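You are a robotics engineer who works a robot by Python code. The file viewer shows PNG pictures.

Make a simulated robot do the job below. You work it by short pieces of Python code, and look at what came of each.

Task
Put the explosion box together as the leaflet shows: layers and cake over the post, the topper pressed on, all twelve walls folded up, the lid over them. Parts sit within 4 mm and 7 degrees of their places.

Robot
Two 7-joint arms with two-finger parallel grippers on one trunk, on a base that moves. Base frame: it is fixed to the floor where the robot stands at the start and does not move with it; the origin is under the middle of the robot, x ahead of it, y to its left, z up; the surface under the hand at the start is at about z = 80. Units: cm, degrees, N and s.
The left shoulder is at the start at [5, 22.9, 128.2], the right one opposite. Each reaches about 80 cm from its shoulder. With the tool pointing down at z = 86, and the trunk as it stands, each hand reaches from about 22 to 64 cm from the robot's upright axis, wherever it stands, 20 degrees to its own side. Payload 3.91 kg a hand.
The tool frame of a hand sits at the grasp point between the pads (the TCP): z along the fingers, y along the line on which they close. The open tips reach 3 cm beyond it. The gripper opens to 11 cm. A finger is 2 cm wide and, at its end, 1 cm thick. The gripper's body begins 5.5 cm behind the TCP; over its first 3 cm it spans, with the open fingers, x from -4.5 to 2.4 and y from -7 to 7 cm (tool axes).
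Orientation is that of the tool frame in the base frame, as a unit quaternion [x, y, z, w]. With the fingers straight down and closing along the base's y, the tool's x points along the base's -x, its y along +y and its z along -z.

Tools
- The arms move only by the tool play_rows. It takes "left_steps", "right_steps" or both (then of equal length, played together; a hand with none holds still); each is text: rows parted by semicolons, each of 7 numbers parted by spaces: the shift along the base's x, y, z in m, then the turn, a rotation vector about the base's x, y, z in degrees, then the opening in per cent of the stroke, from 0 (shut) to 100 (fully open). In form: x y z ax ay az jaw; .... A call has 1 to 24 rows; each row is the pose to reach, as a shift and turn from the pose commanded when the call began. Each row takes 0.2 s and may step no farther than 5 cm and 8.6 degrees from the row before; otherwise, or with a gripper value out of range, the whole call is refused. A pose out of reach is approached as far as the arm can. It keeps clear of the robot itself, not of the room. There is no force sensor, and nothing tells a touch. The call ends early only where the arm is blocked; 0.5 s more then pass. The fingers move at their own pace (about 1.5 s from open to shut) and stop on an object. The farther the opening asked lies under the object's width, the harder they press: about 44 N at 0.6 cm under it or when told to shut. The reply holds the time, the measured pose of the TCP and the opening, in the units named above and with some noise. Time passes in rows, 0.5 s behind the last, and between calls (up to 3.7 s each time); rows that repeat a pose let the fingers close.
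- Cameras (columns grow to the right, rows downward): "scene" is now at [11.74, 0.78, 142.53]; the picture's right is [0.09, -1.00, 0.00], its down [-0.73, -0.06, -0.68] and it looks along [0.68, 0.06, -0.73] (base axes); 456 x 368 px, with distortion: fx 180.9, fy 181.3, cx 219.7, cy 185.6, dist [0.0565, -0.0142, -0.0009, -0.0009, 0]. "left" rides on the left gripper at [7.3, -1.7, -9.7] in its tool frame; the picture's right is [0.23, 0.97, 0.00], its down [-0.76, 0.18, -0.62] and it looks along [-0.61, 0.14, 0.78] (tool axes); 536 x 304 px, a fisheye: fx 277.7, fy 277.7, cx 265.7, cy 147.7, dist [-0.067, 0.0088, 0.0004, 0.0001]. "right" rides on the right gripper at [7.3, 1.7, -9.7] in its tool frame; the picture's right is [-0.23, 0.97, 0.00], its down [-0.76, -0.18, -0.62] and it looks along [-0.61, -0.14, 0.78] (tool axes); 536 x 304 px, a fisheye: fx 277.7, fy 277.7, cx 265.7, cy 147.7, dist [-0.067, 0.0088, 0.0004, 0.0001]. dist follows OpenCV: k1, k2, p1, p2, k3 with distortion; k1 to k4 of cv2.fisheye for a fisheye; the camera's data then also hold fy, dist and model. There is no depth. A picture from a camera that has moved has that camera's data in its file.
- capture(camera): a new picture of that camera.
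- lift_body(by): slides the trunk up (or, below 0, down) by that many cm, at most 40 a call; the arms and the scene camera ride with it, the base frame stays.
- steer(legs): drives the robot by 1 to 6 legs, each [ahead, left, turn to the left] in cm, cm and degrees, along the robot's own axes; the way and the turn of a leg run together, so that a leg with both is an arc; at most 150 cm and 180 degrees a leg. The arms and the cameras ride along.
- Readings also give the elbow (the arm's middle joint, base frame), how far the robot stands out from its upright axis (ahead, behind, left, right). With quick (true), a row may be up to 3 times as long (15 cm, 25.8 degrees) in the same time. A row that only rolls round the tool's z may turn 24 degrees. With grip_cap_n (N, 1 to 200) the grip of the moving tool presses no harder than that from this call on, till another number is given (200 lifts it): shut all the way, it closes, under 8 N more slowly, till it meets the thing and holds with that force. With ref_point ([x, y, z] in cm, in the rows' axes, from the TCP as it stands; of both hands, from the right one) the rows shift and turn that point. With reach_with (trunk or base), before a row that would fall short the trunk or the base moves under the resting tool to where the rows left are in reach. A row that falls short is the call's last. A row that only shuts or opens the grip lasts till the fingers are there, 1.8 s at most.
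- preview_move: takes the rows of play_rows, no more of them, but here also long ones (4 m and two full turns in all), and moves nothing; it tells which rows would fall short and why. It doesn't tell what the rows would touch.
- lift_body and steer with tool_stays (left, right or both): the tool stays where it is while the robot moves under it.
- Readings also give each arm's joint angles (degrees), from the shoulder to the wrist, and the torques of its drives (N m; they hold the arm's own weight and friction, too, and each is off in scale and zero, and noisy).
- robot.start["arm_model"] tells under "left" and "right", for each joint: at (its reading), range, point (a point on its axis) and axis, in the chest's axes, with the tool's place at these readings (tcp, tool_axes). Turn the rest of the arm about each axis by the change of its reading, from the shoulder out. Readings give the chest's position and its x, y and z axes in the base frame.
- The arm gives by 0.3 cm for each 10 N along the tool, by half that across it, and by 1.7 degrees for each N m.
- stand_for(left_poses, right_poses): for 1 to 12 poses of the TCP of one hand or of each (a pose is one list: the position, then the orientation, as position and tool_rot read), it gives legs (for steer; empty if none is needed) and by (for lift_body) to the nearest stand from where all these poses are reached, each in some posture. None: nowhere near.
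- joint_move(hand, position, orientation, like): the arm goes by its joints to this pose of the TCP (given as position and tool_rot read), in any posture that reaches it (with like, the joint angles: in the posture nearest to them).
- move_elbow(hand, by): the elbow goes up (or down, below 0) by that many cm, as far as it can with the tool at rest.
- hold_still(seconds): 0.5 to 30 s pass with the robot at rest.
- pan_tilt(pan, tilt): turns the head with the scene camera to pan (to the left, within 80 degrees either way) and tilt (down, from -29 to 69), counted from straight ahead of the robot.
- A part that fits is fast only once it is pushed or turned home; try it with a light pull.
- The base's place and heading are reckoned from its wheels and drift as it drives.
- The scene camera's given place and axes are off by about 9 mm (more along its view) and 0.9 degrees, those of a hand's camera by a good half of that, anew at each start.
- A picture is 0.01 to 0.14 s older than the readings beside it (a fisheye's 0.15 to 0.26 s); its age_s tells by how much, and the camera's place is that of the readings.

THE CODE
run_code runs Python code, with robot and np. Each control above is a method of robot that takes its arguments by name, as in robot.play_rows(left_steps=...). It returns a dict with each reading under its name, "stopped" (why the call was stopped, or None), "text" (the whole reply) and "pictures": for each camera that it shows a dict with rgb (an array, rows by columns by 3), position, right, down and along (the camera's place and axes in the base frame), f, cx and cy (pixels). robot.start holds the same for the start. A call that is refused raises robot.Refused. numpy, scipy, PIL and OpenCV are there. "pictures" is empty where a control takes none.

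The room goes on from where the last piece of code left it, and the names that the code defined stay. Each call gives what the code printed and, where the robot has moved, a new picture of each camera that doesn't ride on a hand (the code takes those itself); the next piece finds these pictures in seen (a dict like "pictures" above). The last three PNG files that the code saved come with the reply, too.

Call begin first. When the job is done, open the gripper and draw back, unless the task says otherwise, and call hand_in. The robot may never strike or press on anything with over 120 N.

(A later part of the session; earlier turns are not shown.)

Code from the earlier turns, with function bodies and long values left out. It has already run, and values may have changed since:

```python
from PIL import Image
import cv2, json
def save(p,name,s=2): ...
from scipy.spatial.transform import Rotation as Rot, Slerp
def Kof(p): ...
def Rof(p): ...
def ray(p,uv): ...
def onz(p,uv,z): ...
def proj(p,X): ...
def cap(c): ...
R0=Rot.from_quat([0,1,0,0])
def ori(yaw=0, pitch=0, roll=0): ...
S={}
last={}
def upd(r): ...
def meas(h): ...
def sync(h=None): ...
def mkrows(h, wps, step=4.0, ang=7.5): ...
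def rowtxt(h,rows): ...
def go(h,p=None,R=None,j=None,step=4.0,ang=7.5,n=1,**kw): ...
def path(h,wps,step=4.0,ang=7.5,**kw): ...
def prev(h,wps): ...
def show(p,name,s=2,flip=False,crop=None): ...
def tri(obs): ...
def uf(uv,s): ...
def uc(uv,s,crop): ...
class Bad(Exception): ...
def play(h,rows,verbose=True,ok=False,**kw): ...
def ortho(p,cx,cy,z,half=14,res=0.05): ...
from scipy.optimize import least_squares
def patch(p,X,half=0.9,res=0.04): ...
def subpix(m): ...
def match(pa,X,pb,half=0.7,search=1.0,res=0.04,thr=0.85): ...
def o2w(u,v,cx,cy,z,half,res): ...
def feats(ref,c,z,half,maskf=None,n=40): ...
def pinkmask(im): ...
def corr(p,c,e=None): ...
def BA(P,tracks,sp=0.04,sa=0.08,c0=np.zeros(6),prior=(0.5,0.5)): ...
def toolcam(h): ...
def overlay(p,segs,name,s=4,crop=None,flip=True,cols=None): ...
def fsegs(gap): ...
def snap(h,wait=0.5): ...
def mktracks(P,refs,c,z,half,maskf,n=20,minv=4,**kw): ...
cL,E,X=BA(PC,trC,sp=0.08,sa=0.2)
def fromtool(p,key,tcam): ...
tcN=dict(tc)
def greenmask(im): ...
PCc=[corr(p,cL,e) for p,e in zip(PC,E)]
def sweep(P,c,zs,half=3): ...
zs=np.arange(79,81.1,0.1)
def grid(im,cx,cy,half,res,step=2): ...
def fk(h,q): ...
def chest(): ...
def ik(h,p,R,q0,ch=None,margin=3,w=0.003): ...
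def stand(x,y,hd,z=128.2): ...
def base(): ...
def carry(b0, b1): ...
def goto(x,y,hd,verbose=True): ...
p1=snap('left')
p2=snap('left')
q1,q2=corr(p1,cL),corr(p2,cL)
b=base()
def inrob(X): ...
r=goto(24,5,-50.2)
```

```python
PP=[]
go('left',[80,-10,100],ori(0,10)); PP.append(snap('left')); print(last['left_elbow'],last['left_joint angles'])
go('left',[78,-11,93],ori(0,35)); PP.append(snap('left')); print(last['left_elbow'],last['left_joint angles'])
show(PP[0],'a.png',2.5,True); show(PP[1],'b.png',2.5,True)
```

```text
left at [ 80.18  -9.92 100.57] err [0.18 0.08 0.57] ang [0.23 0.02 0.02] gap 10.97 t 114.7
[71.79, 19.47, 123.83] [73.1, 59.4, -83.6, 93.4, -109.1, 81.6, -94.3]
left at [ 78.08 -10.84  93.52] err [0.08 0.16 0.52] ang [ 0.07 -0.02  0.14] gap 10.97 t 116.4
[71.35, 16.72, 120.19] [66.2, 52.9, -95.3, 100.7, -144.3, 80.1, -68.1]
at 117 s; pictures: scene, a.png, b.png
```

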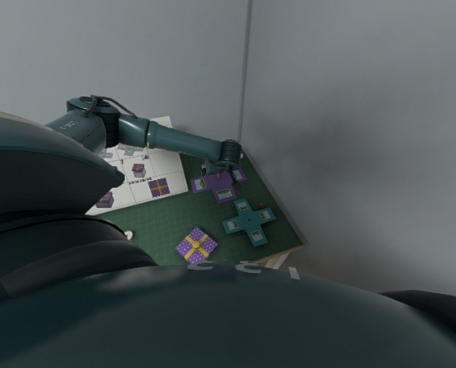

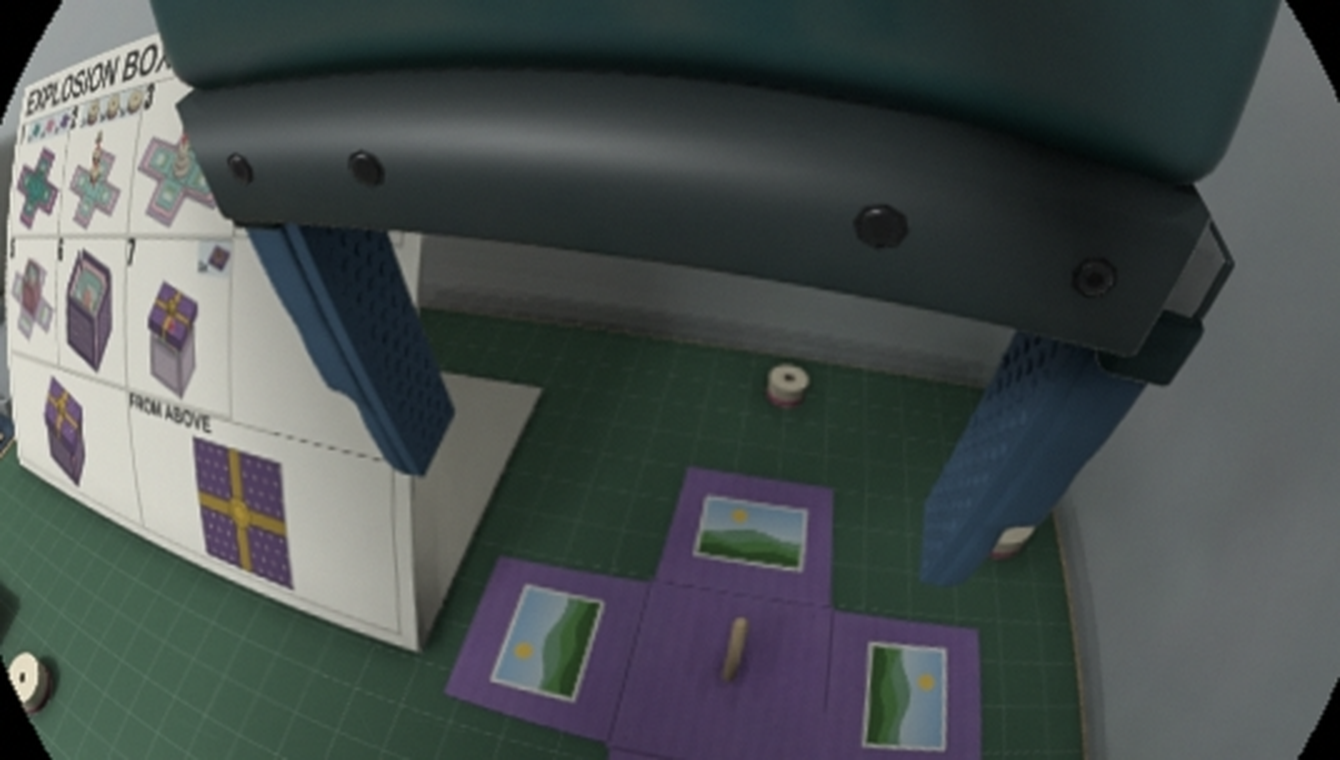

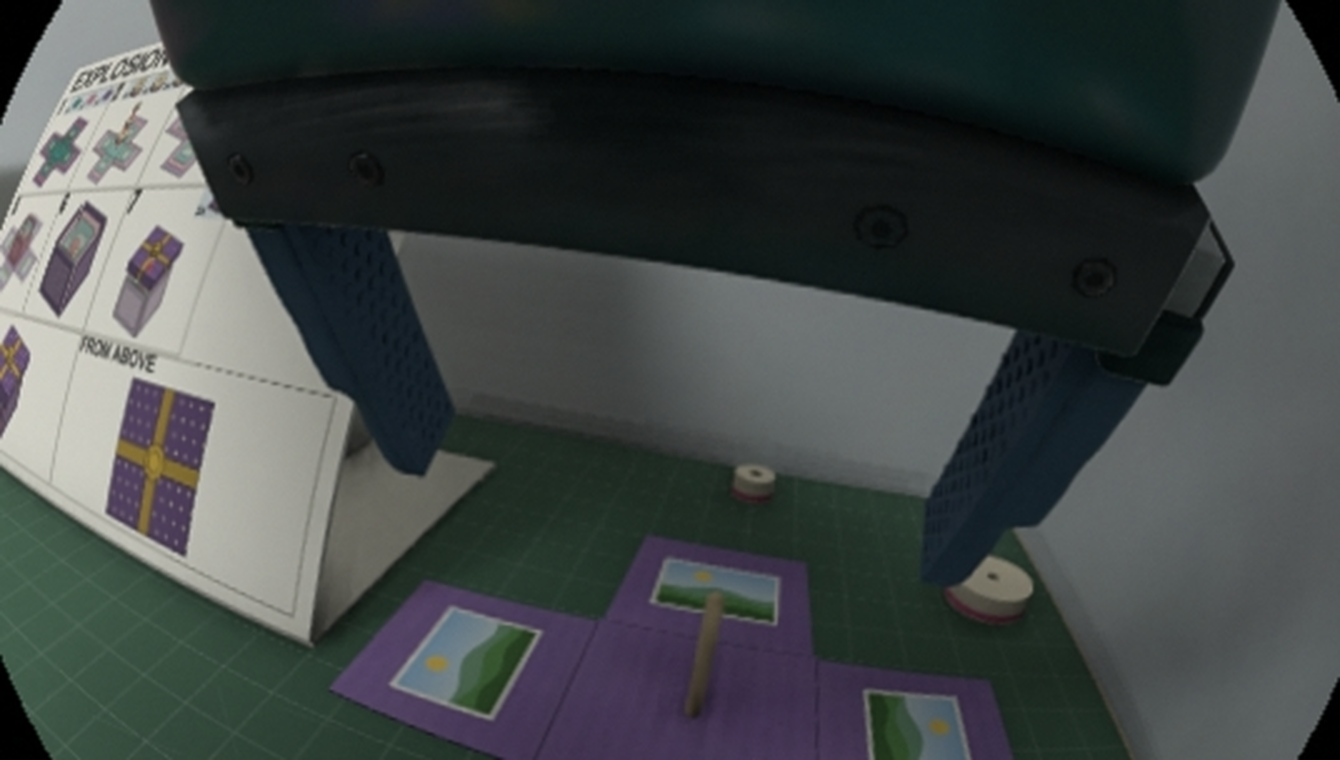

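```python
TC=dict(tcN)  # nominal camera in tool frame
def toolfromcam(p):
    Rt=Rot.from_matrix(Rof(p)@np.linalg.inv(Rof(TC)))
    return p['position']-Rt.apply(TC['position']),Rt
def shot(h='left',wait=0.5,gain=0.4):
    p=snap(h,wait); pc,Rc=toolfromcam(p); pm,Rm=p['meas']
    pe=(pc+pm)/2; Re=Rot.concatenate([Rc,Rm]).mean()
    S[h]['p']=S[h]['p']+gain*(pe-S[h]['p']); S[h]['R']=Rot.from_rotvec(gain*(Re*S[h]['R'].inv()).as_rotvec())*S[h]['R']
    p['est']=(0.7*pe+0.3*S[h]['p'],Re)
    q=corr(fromtool(p,'est',TC),cL); return q
def intool(p):
    return corr(dict(TC,rgb=p['rgb']),cL)
PP=[]
PP.append(shot(gain=1))
for pos,R in [([84,-12,93],ori(0,10)),([85,-14,92],ori(45,10)),([87,-15,92],ori(80,5)),([82,-8,92],ori(-30,20)),([84,-11,100],ori(10,-8))]:
    go('left',pos,R); PP.append(shot()); print(last['left_elbow'],last['left_joint angles'])
show(PP[1],'a.png',2.5,True); show(PP[3],'b.png',2.5,True); show(PP[4],'c.png',2.5,True)
```

```text
left at [ 83.89 -11.88  92.94] err [-0.11  0.12 -0.06] ang [-0.1   0.13 -0.12] gap 10.97 t 118.6
[71.57, 15.13, 120.82] [68.5, 50.4, -87.6, 74.3, -109.9, 70.5, -101.6]
left at [ 84.87 -14.19  91.87] err [-0.13 -0.19 -0.13] ang [-0.08 -0.22  0.08] gap 10.97 t 121.0
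[70.22, 9.46, 119.41] [68.0, 39.7, -84.5, 57.6, -109.1, 77.9, -64.0]
left at [ 86.97 -15.03  91.87] err [-0.03 -0.03 -0.13] ang [ 0.2  -0.06 -0.15] gap 10.97 t 123.0
[69.11, 6.25, 118.93] [68.2, 33.3, -79.5, 40.6, -104.3, 79.0, -42.2]
left at [81.97 -7.98 91.92] err [-0.03  0.02 -0.08] ang [ 0.05  0.19 -0.03] gap 10.97 t 127.1
[70.97, 22.2, 122.25] [65.7, 63.6, -92.5, 93.4, -122.0, 55.9, -117.7]
left at [ 84.04 -11.04  99.8 ] err [ 0.04 -0.04 -0.2 ] ang [-0.09 -0.07  0.13] gap 10.97 t 130.2
[72.05, 14.89, 123.71] [75.8, 51.9, -85.0, 65.9, -87.7, 82.8, -106.7]
at 131 s; pictures: scene, a.png, b.png, c.png
```

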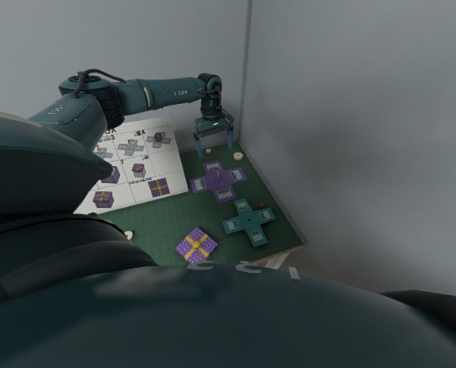

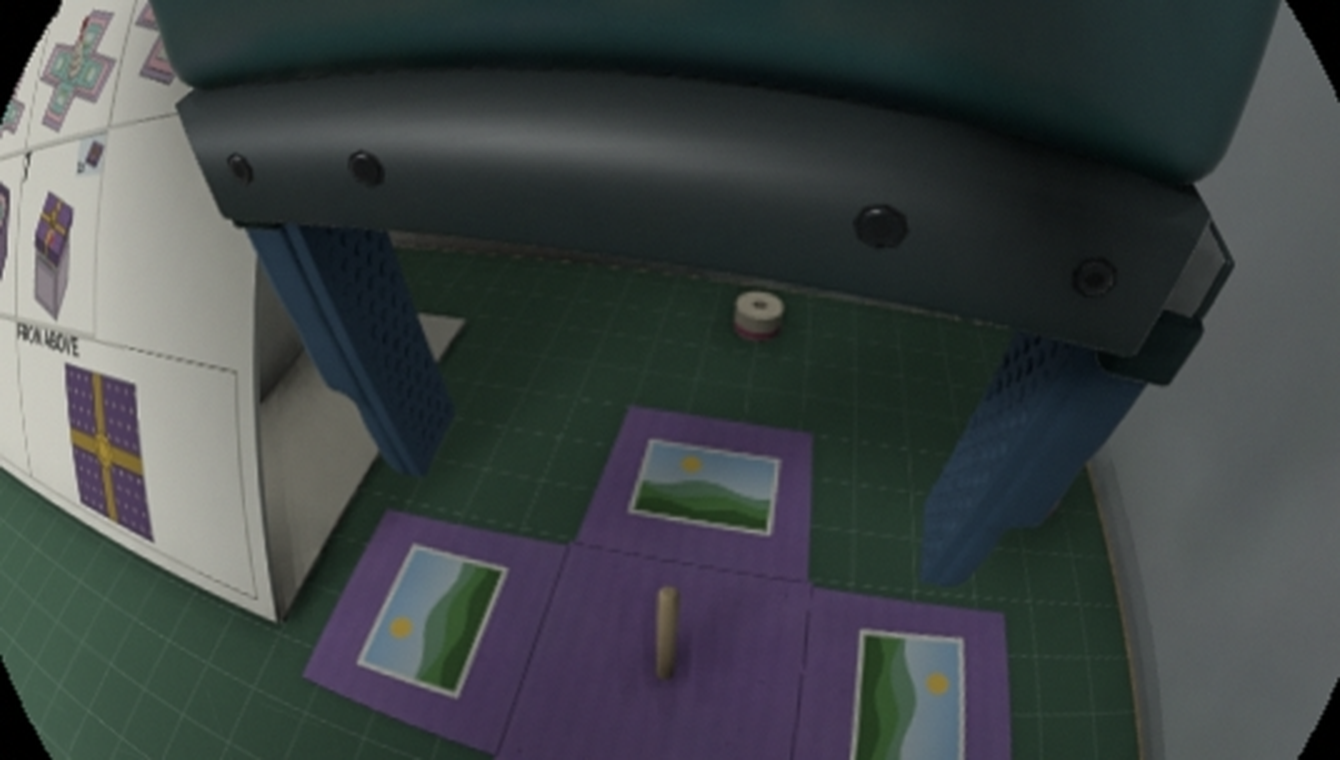

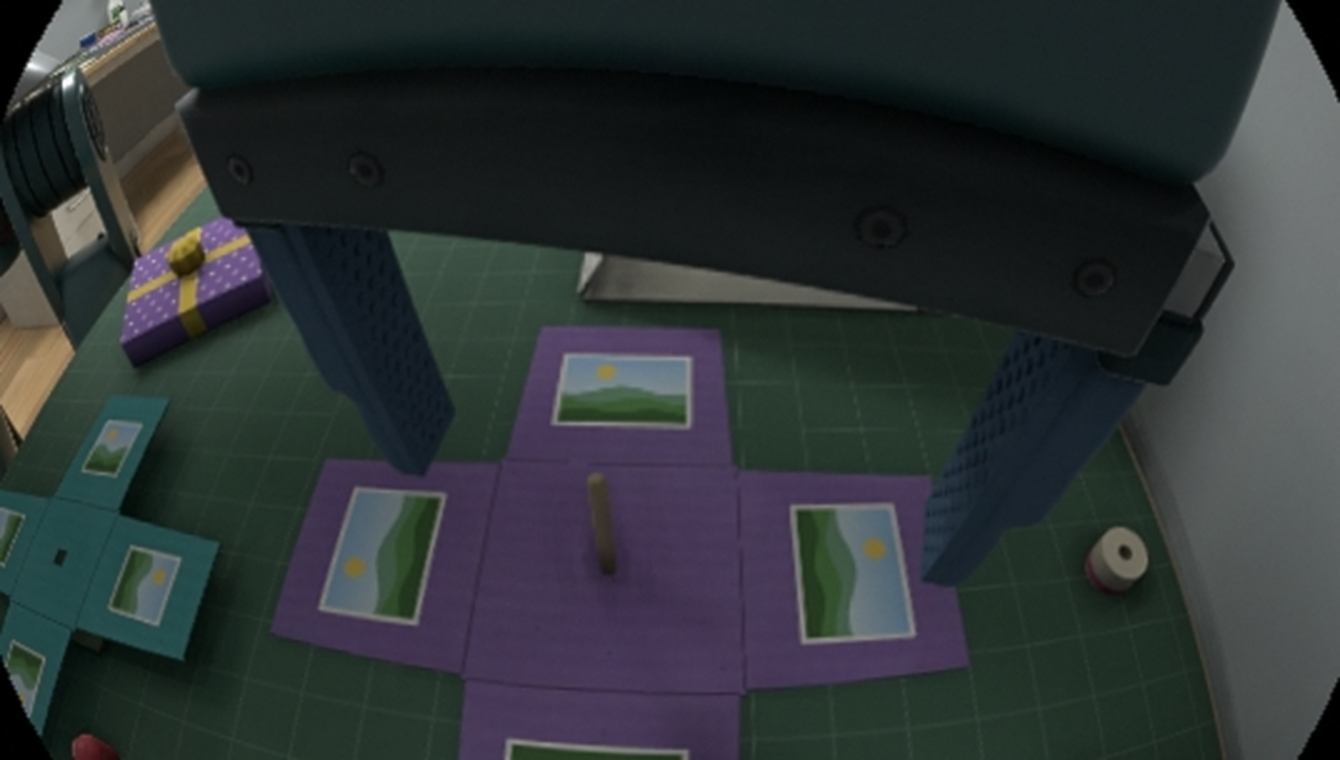

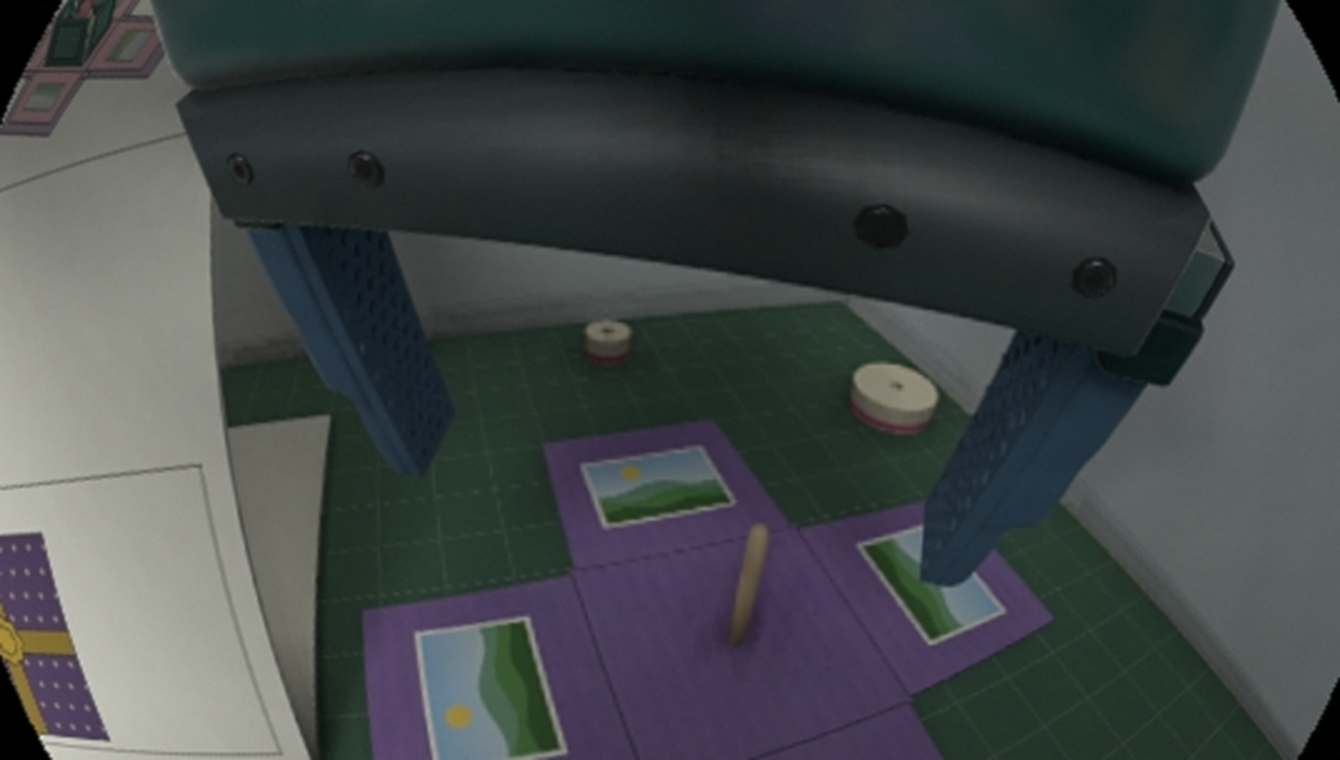

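```python
def purplemask(im):
    a=im.astype(int); m=((a[...,2]-a[...,1])>18)&((a[...,0]-a[...,1])>8)
    cn,_=cv2.findContours(m.astype(np.uint8),cv2.RETR_EXTERNAL,cv2.CHAIN_APPROX_NONE)
    mask=np.zeros(im.shape[:2],np.uint8); cv2.drawContours(mask,[max(cn,key=cv2.contourArea)],-1,255,-1)
    n=im.shape[0]; cv2.circle(mask,(n//2,n//2),110,0,-1)
    return cv2.erode(mask,np.ones((21,21),np.uint8))
trP=mktracks(PP,[3,5,1],(86,-12),80.1,15,purplemask,25,minv=3)
c_,E_,X_=BA(PP,trP,sp=0.06,sa=0.12,prior=(0.05,0.05)); print(E_); print(np.percentile(X_[:,2],[10,50,90]))
PPc=[corr(p,c_,e) for p,e in zip(PP,E_)]
T=lambda L:tri([(PPc[i],uf(uv,2.5)) for i,uv in L])
print('posttop',T([(1,(668,593)),(3,(597,480)),(4,(759,531))]))
print('postbase',T([(1,(665,674)),(3,(607,568)),(4,(736,640))]))
print('small',T([(1,(759,304)),(3,(1125,552)),(4,(608,330))]))
print('leaf corner',T([(1,(278,622)),(3,(584,300))]),'foot',T([(1,(465,319)),(4,(330,416))]))
print('big',onz(PPc[4],uf((896,385),2.5),81.6))
def mosaic(P,cx,cy,z,half,res):
    ims=np.array([ortho(p,cx,cy,z,half,res) for p in P]).astype(float); ims[ims.sum(3)==0]=np.nan
    return np.nan_to_num(np.nanmedian(ims,0)).astype(np.uint8)
import warnings; warnings.filterwarnings('ignore')
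grid(mosaic(PPc,86,-12,np.median(X_[:,2]),14,0.025),86,-12,14,0.025).save('a.png')
```

```text
25 [23, 24, 21, 21, 19, 25]
c [-0.02  0.01 -0.01 -0.01  0.01  0.01] sd [0.04 0.05 0.05 0.05 0.05 0.05] med res px 0.08232103516847644
[[-0.02  0.   -0.02 -0.07  0.01  0.02]
 [ 0.02 -0.01 -0.01 -0.02  0.04 -0.01]
 [ 0.01  0.06  0.01  0.09  0.04 -0.03]
 [ 0.01 -0.05  0.05  0.   -0.01 -0.01]
 [-0.06 -0.02  0.04 -0.01 -0.06  0.11]
 [ 0.02  0.01 -0.06  0.04 -0.02 -0.11]]
[80.15 80.2  80.26]
posttop (array([ 84.79, -11.98,  85.38]), [0.03, 0.01, 0.02])
postbase (array([ 84.72, -12.01,  80.23]), [0.02, 0.01, 0.02])
small (array([104.45, -12.14,  81.56]), [0.03, 0.06, 0.03])
leaf corner (array([81.89,  2.49, 79.99]), [0.02, 0.02]) foot (array([101.01,   2.88,  80.24]), [0.04, 0.04])
big [[ 96.36 -25.33  81.6 ]]
at 131 s; pictures: a.png
```

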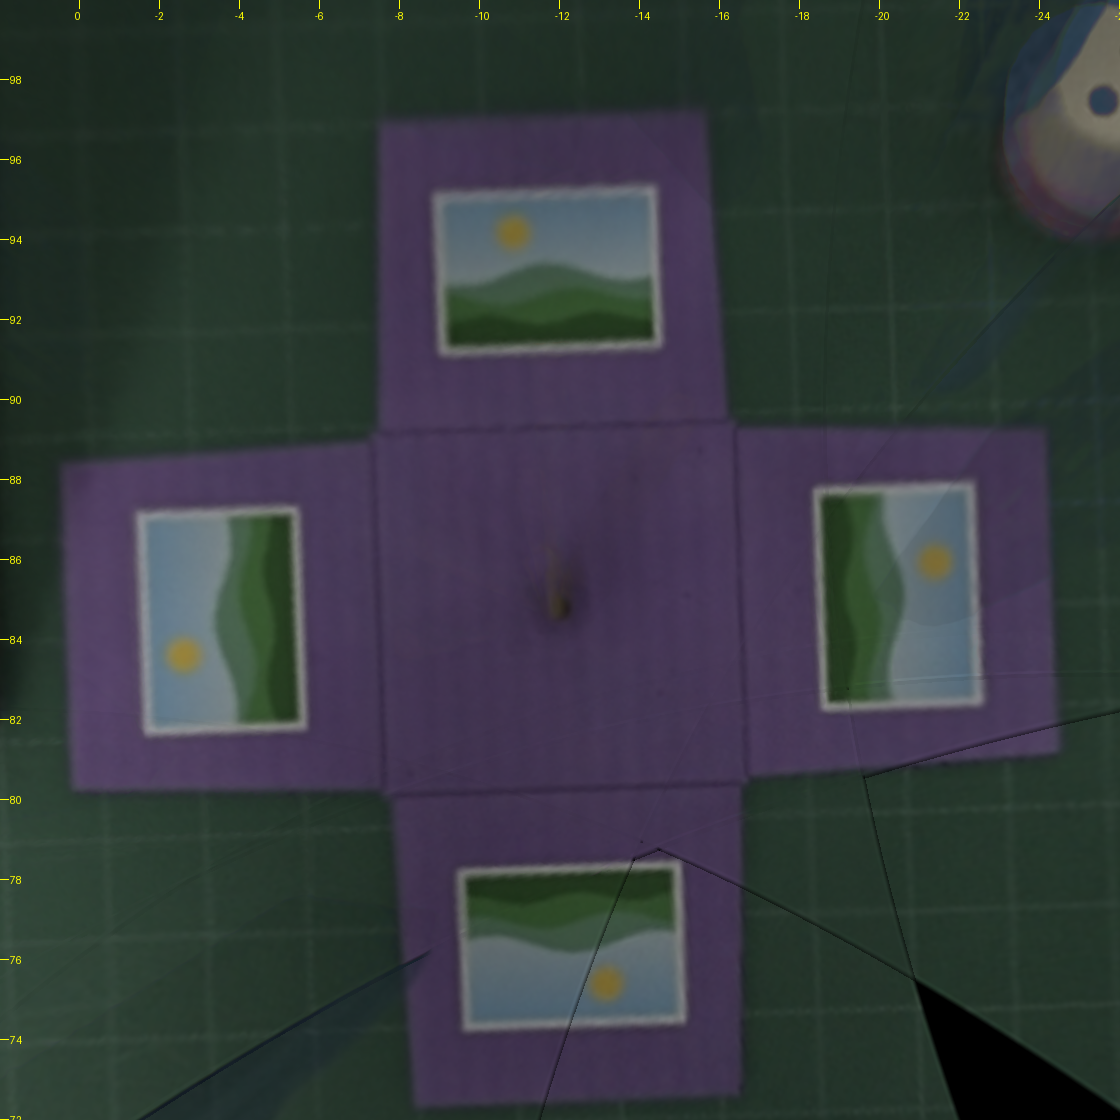

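```python
for c in [(93,-20),(77,-3),(76,-21),(93,-3)]:
    s=sweep(PPc,c,zs,2); print(c,round(zs[np.argmax(s)],2),round(s.max(),2))
def inframe(p,pos,R):
    q=dict(p); q['position']=R.inv().apply(p['position']-pos)
    for k in('right','down','along'): q[k]=R.inv().apply(p[k])
    return q
def Rz(a): return Rot.from_euler('z',a,degrees=True)
RES=0.04
def mkmodel(P,pos,yaw,half=14):
    return mosaic([inframe(p,np.array(pos),Rz(yaw)) for p in P],0,0,0,half,RES)
def selfsym(im):
    # centre and yaw residual from the four-fold symmetry
    g=cv2.cvtColor(im,cv2.COLOR_RGB2GRAY).astype(np.float32); n=g.shape[0]; g=g-cv2.GaussianBlur(g,(0,0),6)
    r=np.ascontiguousarray(np.rot90(g,2)); m=cv2.matchTemplate(g,r[30:-30,30:-30],cv2.TM_CCOEFF_NORMED); s=subpix(m)
    d=-(np.array(s[:2])-30)/2*RES
    return d,s[2]
def yawsym(im,hw):
    g=cv2.cvtColor(im,cv2.COLOR_RGB2GRAY).astype(np.float32); n=g.shape[0]; g=g-cv2.GaussianBlur(g,(0,0),6); best=[]
    A=np.arange(-2,2.01,0.1)
    for a in A:
        w=cv2.warpAffine(g,cv2.getRotationMatrix2D(((n-1)/2,(n-1)/2),-a,1),(n,n))[60:-60,60:-60]
        best.append((w*w[:,::-1]).sum()+(w*w[::-1]).sum())
    return A[np.argmax(best)]
MOD={}
for name,P,pos,yaw in [('pink',PCc,[58.3,36.68,81.97],3.7),('purple',PPc,[84.78,-12.0,80.2],2.0)]:
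    pos=np.array(pos)
    for it in range(2):
        im=mkmodel(P,pos,yaw); d,sc=selfsym(im); pos[:2]+=Rz(yaw).apply([*d,0])[:2]
        im=mkmodel(P,pos,yaw); a=yawsym(im,0); yaw+=a; print(name,pos,yaw,d,sc)
    MOD[name]=dict(im=mkmodel(P,pos,yaw),pos=pos.copy(),yaw=yaw)
Image.fromarray(np.hstack([np.array(grid(MOD[k]['im'],0,0,14,RES)) for k in MOD])).save('a.png')
go('left',[66,0,110],ori(0,0))
r=goto(14,12,-50); r=goto(14,12,-10); print(meas('left')[0])
```

```text
(93, -20) 80.1 0.32
(77, -3) 80.1 0.23
(76, -21) 80.0 0.06
(93, -3) 80.0 0.53
pink [58.32 36.67 81.97] 3.700000000000002 [ 0.02 -0.01] 0.7605729
pink [58.32 36.67 81.97] 3.7000000000000037 [ 0. -0.] 0.7662455
purple [ 84.79 -12.    80.2 ] 2.0000000000000018 [0.01 0.  ] 0.8264523
purple [ 84.79 -12.    80.2 ] 2.0000000000000036 [0. 0.] 0.83423376
left at [ 66.25  -0.03 109.98] err [ 0.25 -0.03 -0.02] ang [-0.23  0.11 -0.  ] gap 10.97 t 132.5
base [ 13.93  11.85 -50.4 ] dt 1.4 None [39.1, 29.5, 59.5, 34.6] [14.0, 12.18, 128.6]
base [13.85 12.03 -8.6 ] dt 2.4 None [39.2, 29.5, 59.5, 34.6] [14.04, 12.15, 128.5]
[ 51.65  38.62 109.84]
at 136 s; pictures: scene, a.png
```

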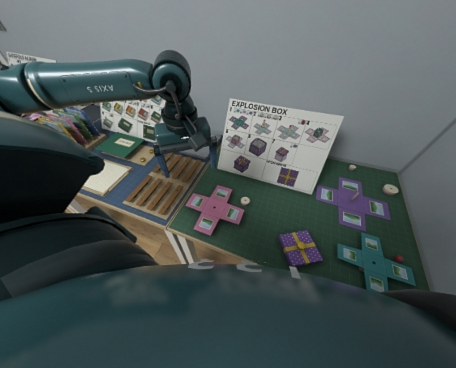

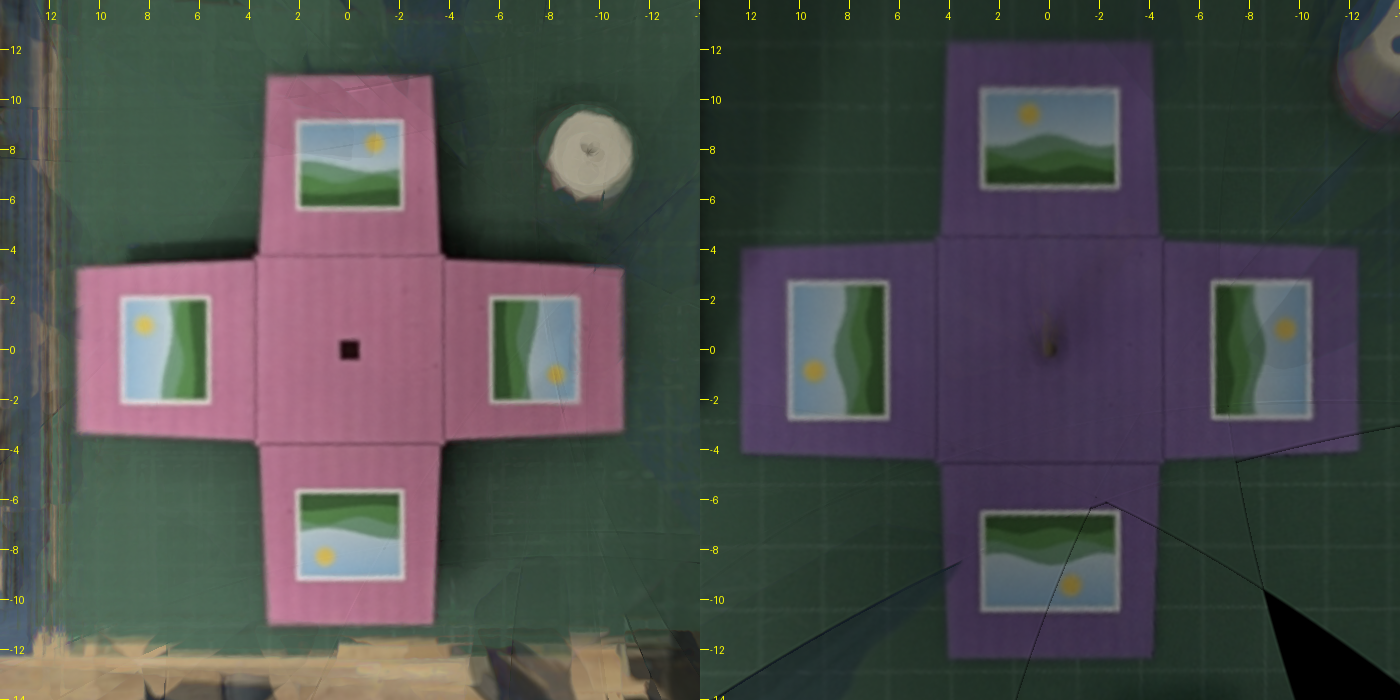

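```python
def rot4(pts):
    return np.vstack([Rz(90*k).apply(np.c_[pts,np.zeros(len(pts))]) for k in range(4)])
MOD['pink']['F']=np.vstack([rot4(np.array([[5.65,2.1],[5.65,-2.1],[9.1,2.1],[9.1,-2.1],[8.25,-1.0],[7.0,0.0]])),[[0,0,0]]])
MOD['purple']['F']=rot4(np.array([[6.5,2.75],[6.5,-2.75],[10.4,2.75],[10.4,-2.75],[9.4,0.85],[8.3,0]]))
def mpatch(M,X,half):
    n=int(2*half/RES); N=M['im'].shape[0]
    return cv2.getRectSubPix(M['im'],(n,n),((N-1)/2-X[1]/RES,(N-1)/2-X[0]/RES))
def fit(p,name,pos,R,dof='all',search=1.2,sel=None,thr=0.8,verbose=True,its=3):
    M=MOD[name]; pos=np.array(pos,float)
    F=M['F'] if sel is None else M['F'][sel(M['F'])]
    for it in range(its):
        q=inframe(p,pos,R); P=[];U=[]; sr=search if it==0 else 0.4
        for X in F:
            a=mpatch(M,X,0.68); b=ortho(q,X[0],X[1],0,0.68+sr,RES)
            m=cv2.matchTemplate(b,a,cv2.TM_CCOEFF_NORMED); s=subpix(m)
            if s is None or s[2]<thr: continue
            c=(m.shape[0]-1)/2; Y=np.array([X[0]-(s[0]-c)*RES,X[1]-(s[1]-c)*RES,0]); uv=proj(q,Y)[0]
            if not(6<uv[0]<530 and 6<uv[1]<298): continue
            P.append(X);U.append(uv)
        if len(P)<3: print('fit failed',len(P)); return None
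        P=np.array(P);U=np.array(U)
        def un(x):
            if dof=='xy': x=[x[0],x[1],0,0,0,x[2]]
            elif dof=='xyz': x=[x[0],x[1],x[2],0,0,x[3]]
            return pos+R.apply(x[:3]),R*Rot.from_rotvec(np.radians(x[3:6]))
        def f(x):
            a,B=un(x); return (proj(p,B.apply(P)+a)-U).ravel()
        s=least_squares(f,np.zeros(dict(xy=3,xyz=4,all=6)[dof]),loss='cauchy',f_scale=1.5 if it==0 else 0.4)
        pos,R=un(s.x)
    if verbose: print(name,'n',len(P),'res',round(float(np.median(np.abs(s.fun))),2),'pos',pos,'ypr',R.as_euler('ZYX',degrees=True))
    return pos,R
def yawof(R): return R.as_euler('ZYX',degrees=True)[0]
go('left',[54,36,95],ori(3.7,0))
p=shot(gain=1); show(p,'a.png',2.5,True)
f1=fit(p,'pink',[58.3,36.7,82],Rz(3.7),'xyz',search=1.8); f2=fit(p,'pink',*f1)
```

```text
left at [53.86 35.93 95.35] err [-0.14 -0.07  0.35] ang [ 0.34  0.13 -0.26] gap 10.97 t 137.9
pink n 22 res 0.11 pos [58.2  36.15 82.01] ypr [3.5 0.  0. ]
pink n 22 res 0.1 pos [58.2  36.14 82.  ] ypr [ 3.53 -0.09  0.1 ]
at 138 s; pictures: scene, a.png
```

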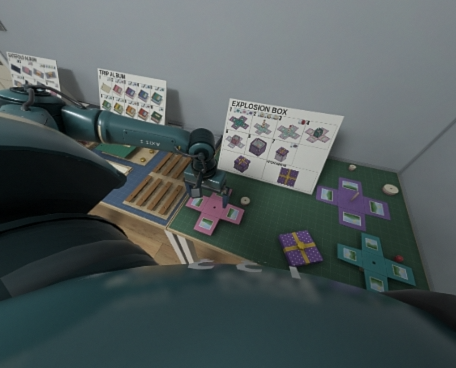

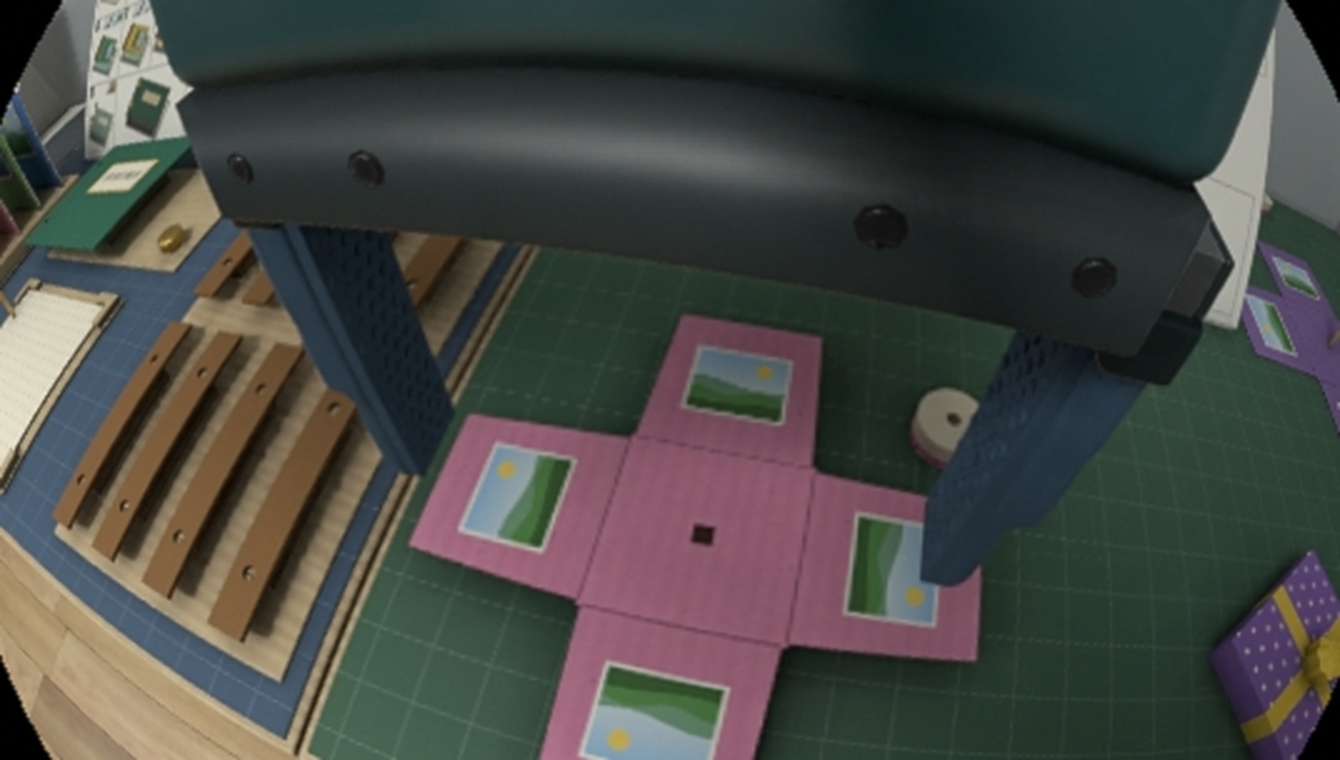

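```python
def J(gap): return gap/11*100
pk,Rk=f1
G=pk+Rk.apply([-5.4,0,0])
go('left',[G[0],G[1],86.5],ori(yawof(Rk)),J(8.8))
p=shot(); f1=fit(p,'pink',pk,Rk,'xyz'); pk,Rk=f1; G=pk+Rk.apply([-5.4,0,0])
go('left',[G[0],G[1],pk[2]+2.3],ori(yawof(Rk)),step=1)
p=shot(); show(p,'a.png',3,True,crop=(60,0,476,220))
def held(p,name,pos,R,**kw):
    pe,Re=p['est']; f=fit(p,name,pos,R,**kw)
    if f is None: return None
    a=Re.inv().apply(f[0]-pe); B=Re.inv()*f[1]
    print('  in tool',a,(R0*B).as_euler('ZYX',degrees=True)); return a,B
hp=held(p,'pink',pk,Rk,thr=0.7)
```

```text
left at [52.95 35.99 86.57] err [0.14 0.17 0.07] ang [ 0.12 -0.11  0.17] gap 8.75 t 140.1
pink n 10 res 0.14 pos [58.15 36.14 82.  ] ypr [3.38 0.   0.  ]
left at [52.73 35.93 84.48] err [-0.03  0.11  0.18] ang [ 0.12 -0.11  0.29] gap 8.75 t 141.7
pink n 9 res 0.11 pos [58.17 36.1  82.08] ypr [ 3.14 -0.59 -0.34]
  in tool [-5.45 -0.06  2.33] [-0.45 -0.5  -0.45]
at 142 s; pictures: scene, a.png
```

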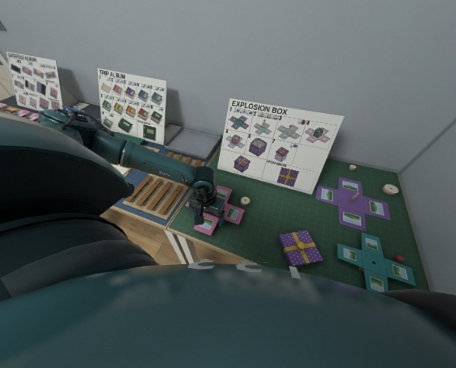

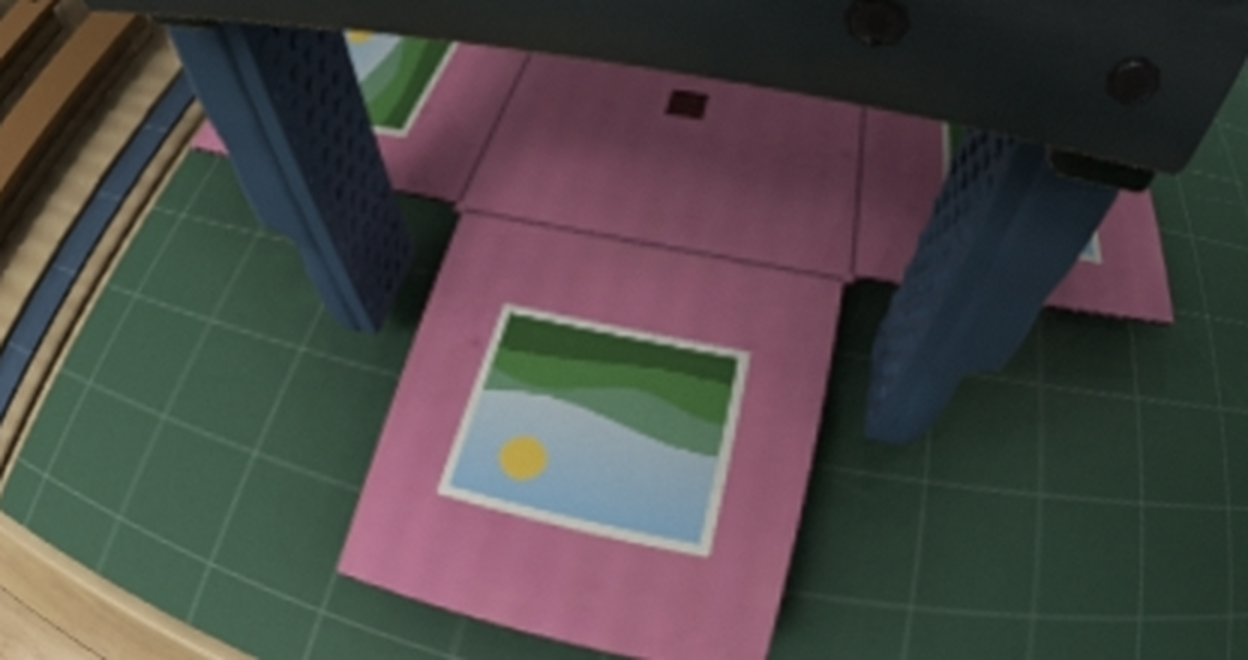

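```python
go('left',j=J(5.5),grip_cap_n=15); go('left',n=3)
p=shot(); hp=held(p,'pink',pk,Rk,thr=0.7)
go('left',S['left']['p']+[0,0,2.0],step=0.5)
p=shot(); show(p,'a.png',3,True,crop=(60,0,476,220))
pe,Re=p['est']; hp2=held(p,'pink',pe+Re.apply(hp[0]),Re*hp[1],thr=0.7)
```

```text
left at [52.74 35.97 84.52] err [-0.    0.15  0.17] ang [-0.4   0.25 -0.03] gap 6.98 t 143.8
left at [52.73 35.97 84.53] err [-0.01  0.15  0.18] ang [-0.28  0.26 -0.03] gap 6.98 t 144.5
pink n 8 res 0.11 pos [58.18 36.21 82.1 ] ypr [ 2.82 -0.57  0.57]
  in tool [-5.48 -0.03  2.34] [-0.65 -0.76  0.83]
left at [52.69 35.97 86.36] err [-0.03  0.1  -0.04] ang [-0.27  0.17  0.21] gap 6.98 t 146.2
pink n 8 res 0.12 pos [58.18 36.25 83.56] ypr [ 2.93  2.43 -0.24]
  in tool [-5.47 -0.03  2.77] [-0.66  2.18  0.09]
at 147 s; pictures: scene, a.png
```

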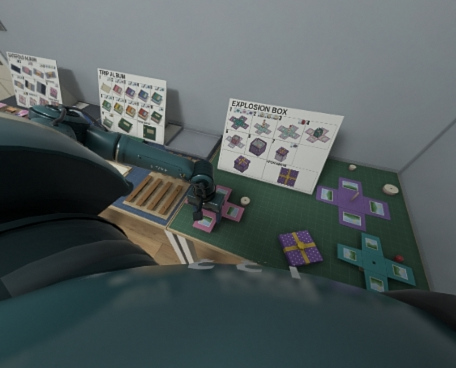

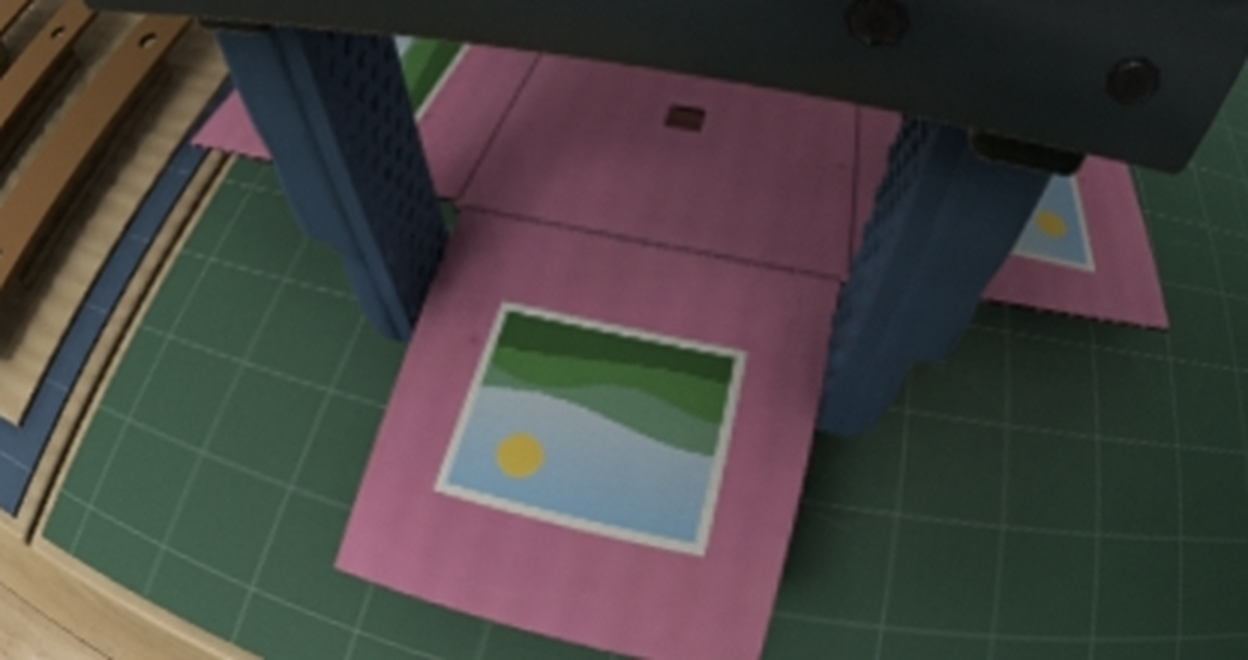

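```python
go('left',S['left']['p']+[0,0,3.0],step=0.5)
p=shot(wait=1.5); show(p,'a.png',3,True,crop=(60,0,476,220))
pe,Re=p['est']; hw=held(p,'pink',pe+Re.apply(hp[0]),Re*hp[1],thr=0.7,sel=lambda F:F[:,0]<-4)
show(cap('scene'),'b.png',8,crop=(160,150,280,250))
```

```text
left at [52.68 35.81 89.39] err [-0.05 -0.1   0.01] ang [-0.17  0.21  0.15] gap 6.98 t 148.8
pink n 6 res 0.02 pos [58.11 36.01 87.1 ] ypr [ 2.64 -1.1  -1.38]
  in tool [-5.48 -0.07  2.23] [-0.96 -1.34 -0.93]
at 150 s; pictures: scene, a.png, b.png
```

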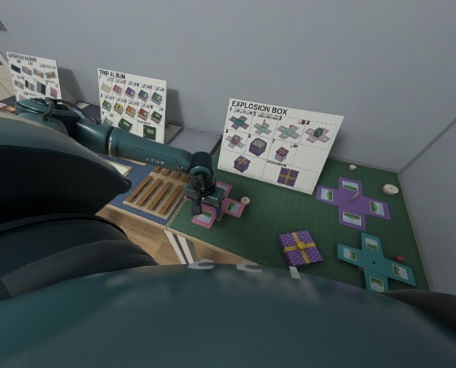

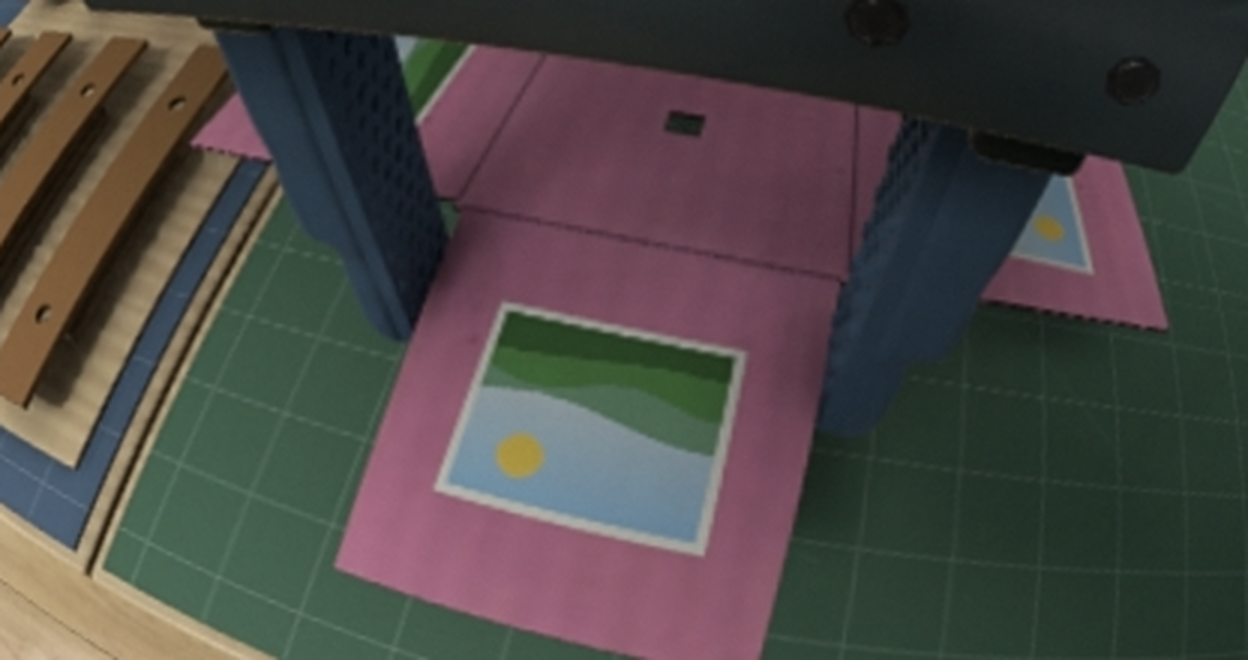

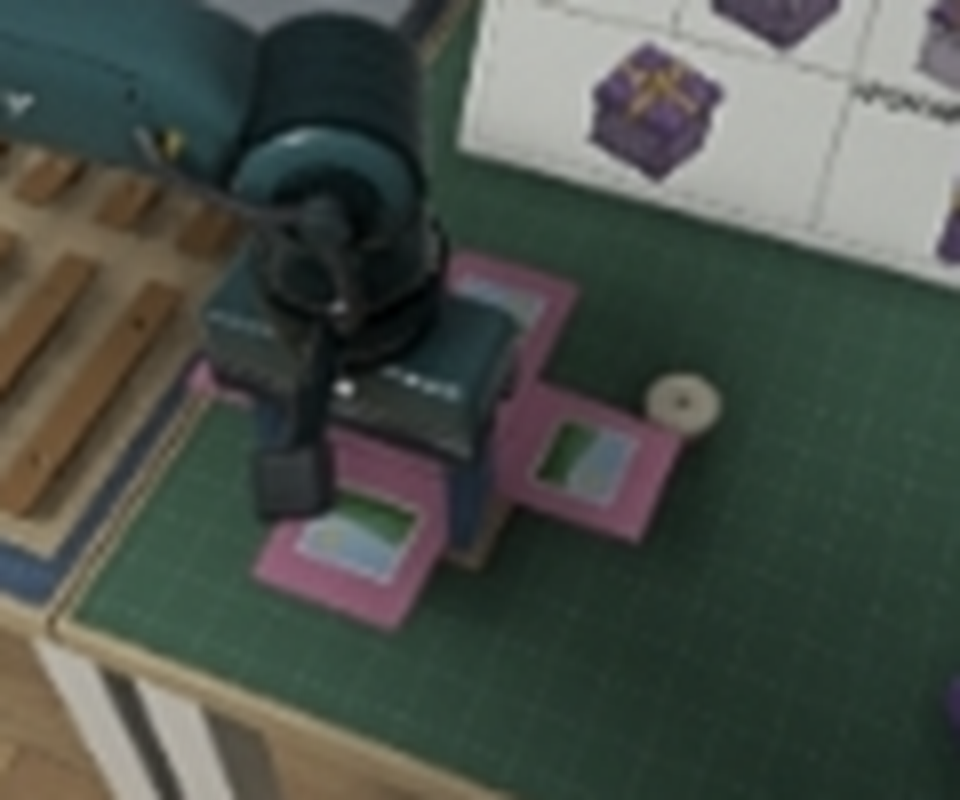

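```python
def basepose(hw,hinge,ang):
    # centre plate pose in tool frame, sagging by ang about the held wall's crease
    a,B=hw; H=a+B.apply([-hinge,0,0]); B2=B*Rot.from_euler('y',ang,degrees=True)
    return H+B2.apply([hinge,0,0]),B2
def sag(p,name,hw,hinge,a0=8):
    t=intool(p); M=MOD[name]; out=[]
    for ang in np.arange(a0-8,a0+8.1,1.0):
        a,B=basepose(hw,hinge,ang); q=inframe(t,a,B)
        m=cv2.matchTemplate(cv2.cvtColor(ortho(q,0,0,0,1.3,RES),cv2.COLOR_RGB2HSV)[...,2],cv2.cvtColor(mpatch(M,[0,0],0.6),cv2.COLOR_RGB2HSV)[...,2],cv2.TM_CCOEFF_NORMED); s=subpix(m)
        if s: c=(m.shape[0]-1)/2; out.append((ang,-(s[0]-c)*RES,-(s[1]-c)*RES,s[2]))
    out=np.array(out); out=out[out[:,3]>0.6]; k=np.polyfit(out[:,1],out[:,0],2); ang=np.polyval(k,0)
    dy=np.interp(ang,out[:,0],out[:,2]); a,B=basepose(hw,hinge,ang); a=a+B.apply([0,dy,0])
    print('sag',round(ang,1),'dy',round(dy,2),'hole in tool',a); return a,B
hw=(np.array([-5.48,-0.03,2.33]),R0.inv()*Rot.from_euler('ZYX',[-0.65,-0.6,0.0],degrees=True))
hb=sag(p,'pink',hw,3.77)
go('left',[54,33,102],ori(3.5,0),step=2)
p=shot(); hb=sag(p,'pink',hw,3.77)
```

```text
sag 9.0 dy 0.0 hole in tool [-5.44 -0.03  2.92]
left at [ 54.07  33.06 101.92] err [ 0.07  0.06 -0.08] ang [0.34 0.01 0.17] gap 6.97 t 152.4
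sag 8.7 dy 0.0 hole in tool [-5.44 -0.03  2.9 ]
at 153 s; pictures: scene
```

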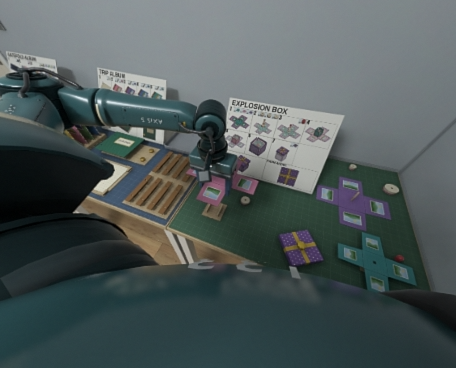

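```python
go('left',[50,38,104],ori(25,0),step=2,ang=4)
r=goto(14,12,-62); print(meas('left')[0],yawof(meas('left')[1]*R0.inv()))
go('left',[58,8,104],ori(2,0),step=2,ang=4); print(last['left_joint angles'])
r=goto(20,0,-62); print(meas('left')[0],last['left_elbow'])
p=shot(gain=1); hb=sag(p,'pink',hw,3.77); show(p,'a.png',2.5,True)
```

```text
left at [ 50.09  38.09 103.93] err [ 0.09  0.09 -0.07] ang [-0.22 -0.05  0.07] gap 6.97 t 154.6
base [ 13.61  12.04 -63.8 ] dt 2.6 None [36.8, 29.5, 59.4, 34.6] [14.08, 12.13, 128.38]
[ 55.83  -2.71 103.98] -30.379603319367842
left at [ 58.15   8.04 104.04] err [0.15 0.04 0.04] ang [-0.11 -0.    0.06] gap 6.97 t 160.1
[70.4, 106.6, -86.7, 141.5, -99.0, 76.0, -78.0]
base [ 20.3   -0.08 -61.6 ] dt 1.5 None [29.5, 29.5, 59.4, 34.6] [20.83, -0.65, 128.35]
[ 64.94  -3.03 104.15] [66.88, 26.4, 130.53]
Traceback (most recent call last):
  File "code37", line 6, in <module>
    p=shot(gain=1); hb=sag(p,'pink',hw,3.77); show(p,'a.png',2.5,True)
                       ~~~^^^^^^^^^^^^^^^^^^
  File "code36", line 12, in sag
    out=np.array(out); out=out[out[:,3]>0.6]; k=np.polyfit(out[:,1],out[:,0],2); ang=np.polyval(k,0)
                                                ~~~~~~~~~~^^^^^^^^^^^^^^^^^^^^^
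TypeError: expected non-empty vector for x
at 162 s; pictures: scene
```

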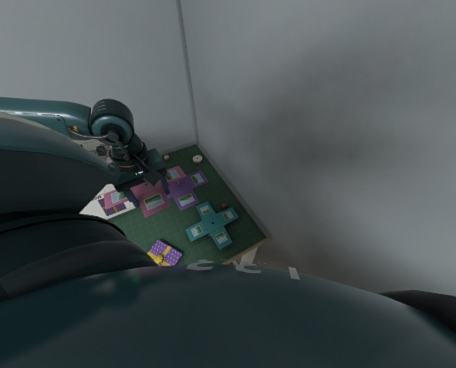

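```python
show(p,'a.png',2.5,True)
```

```text
at 162 s; pictures: a.png
```

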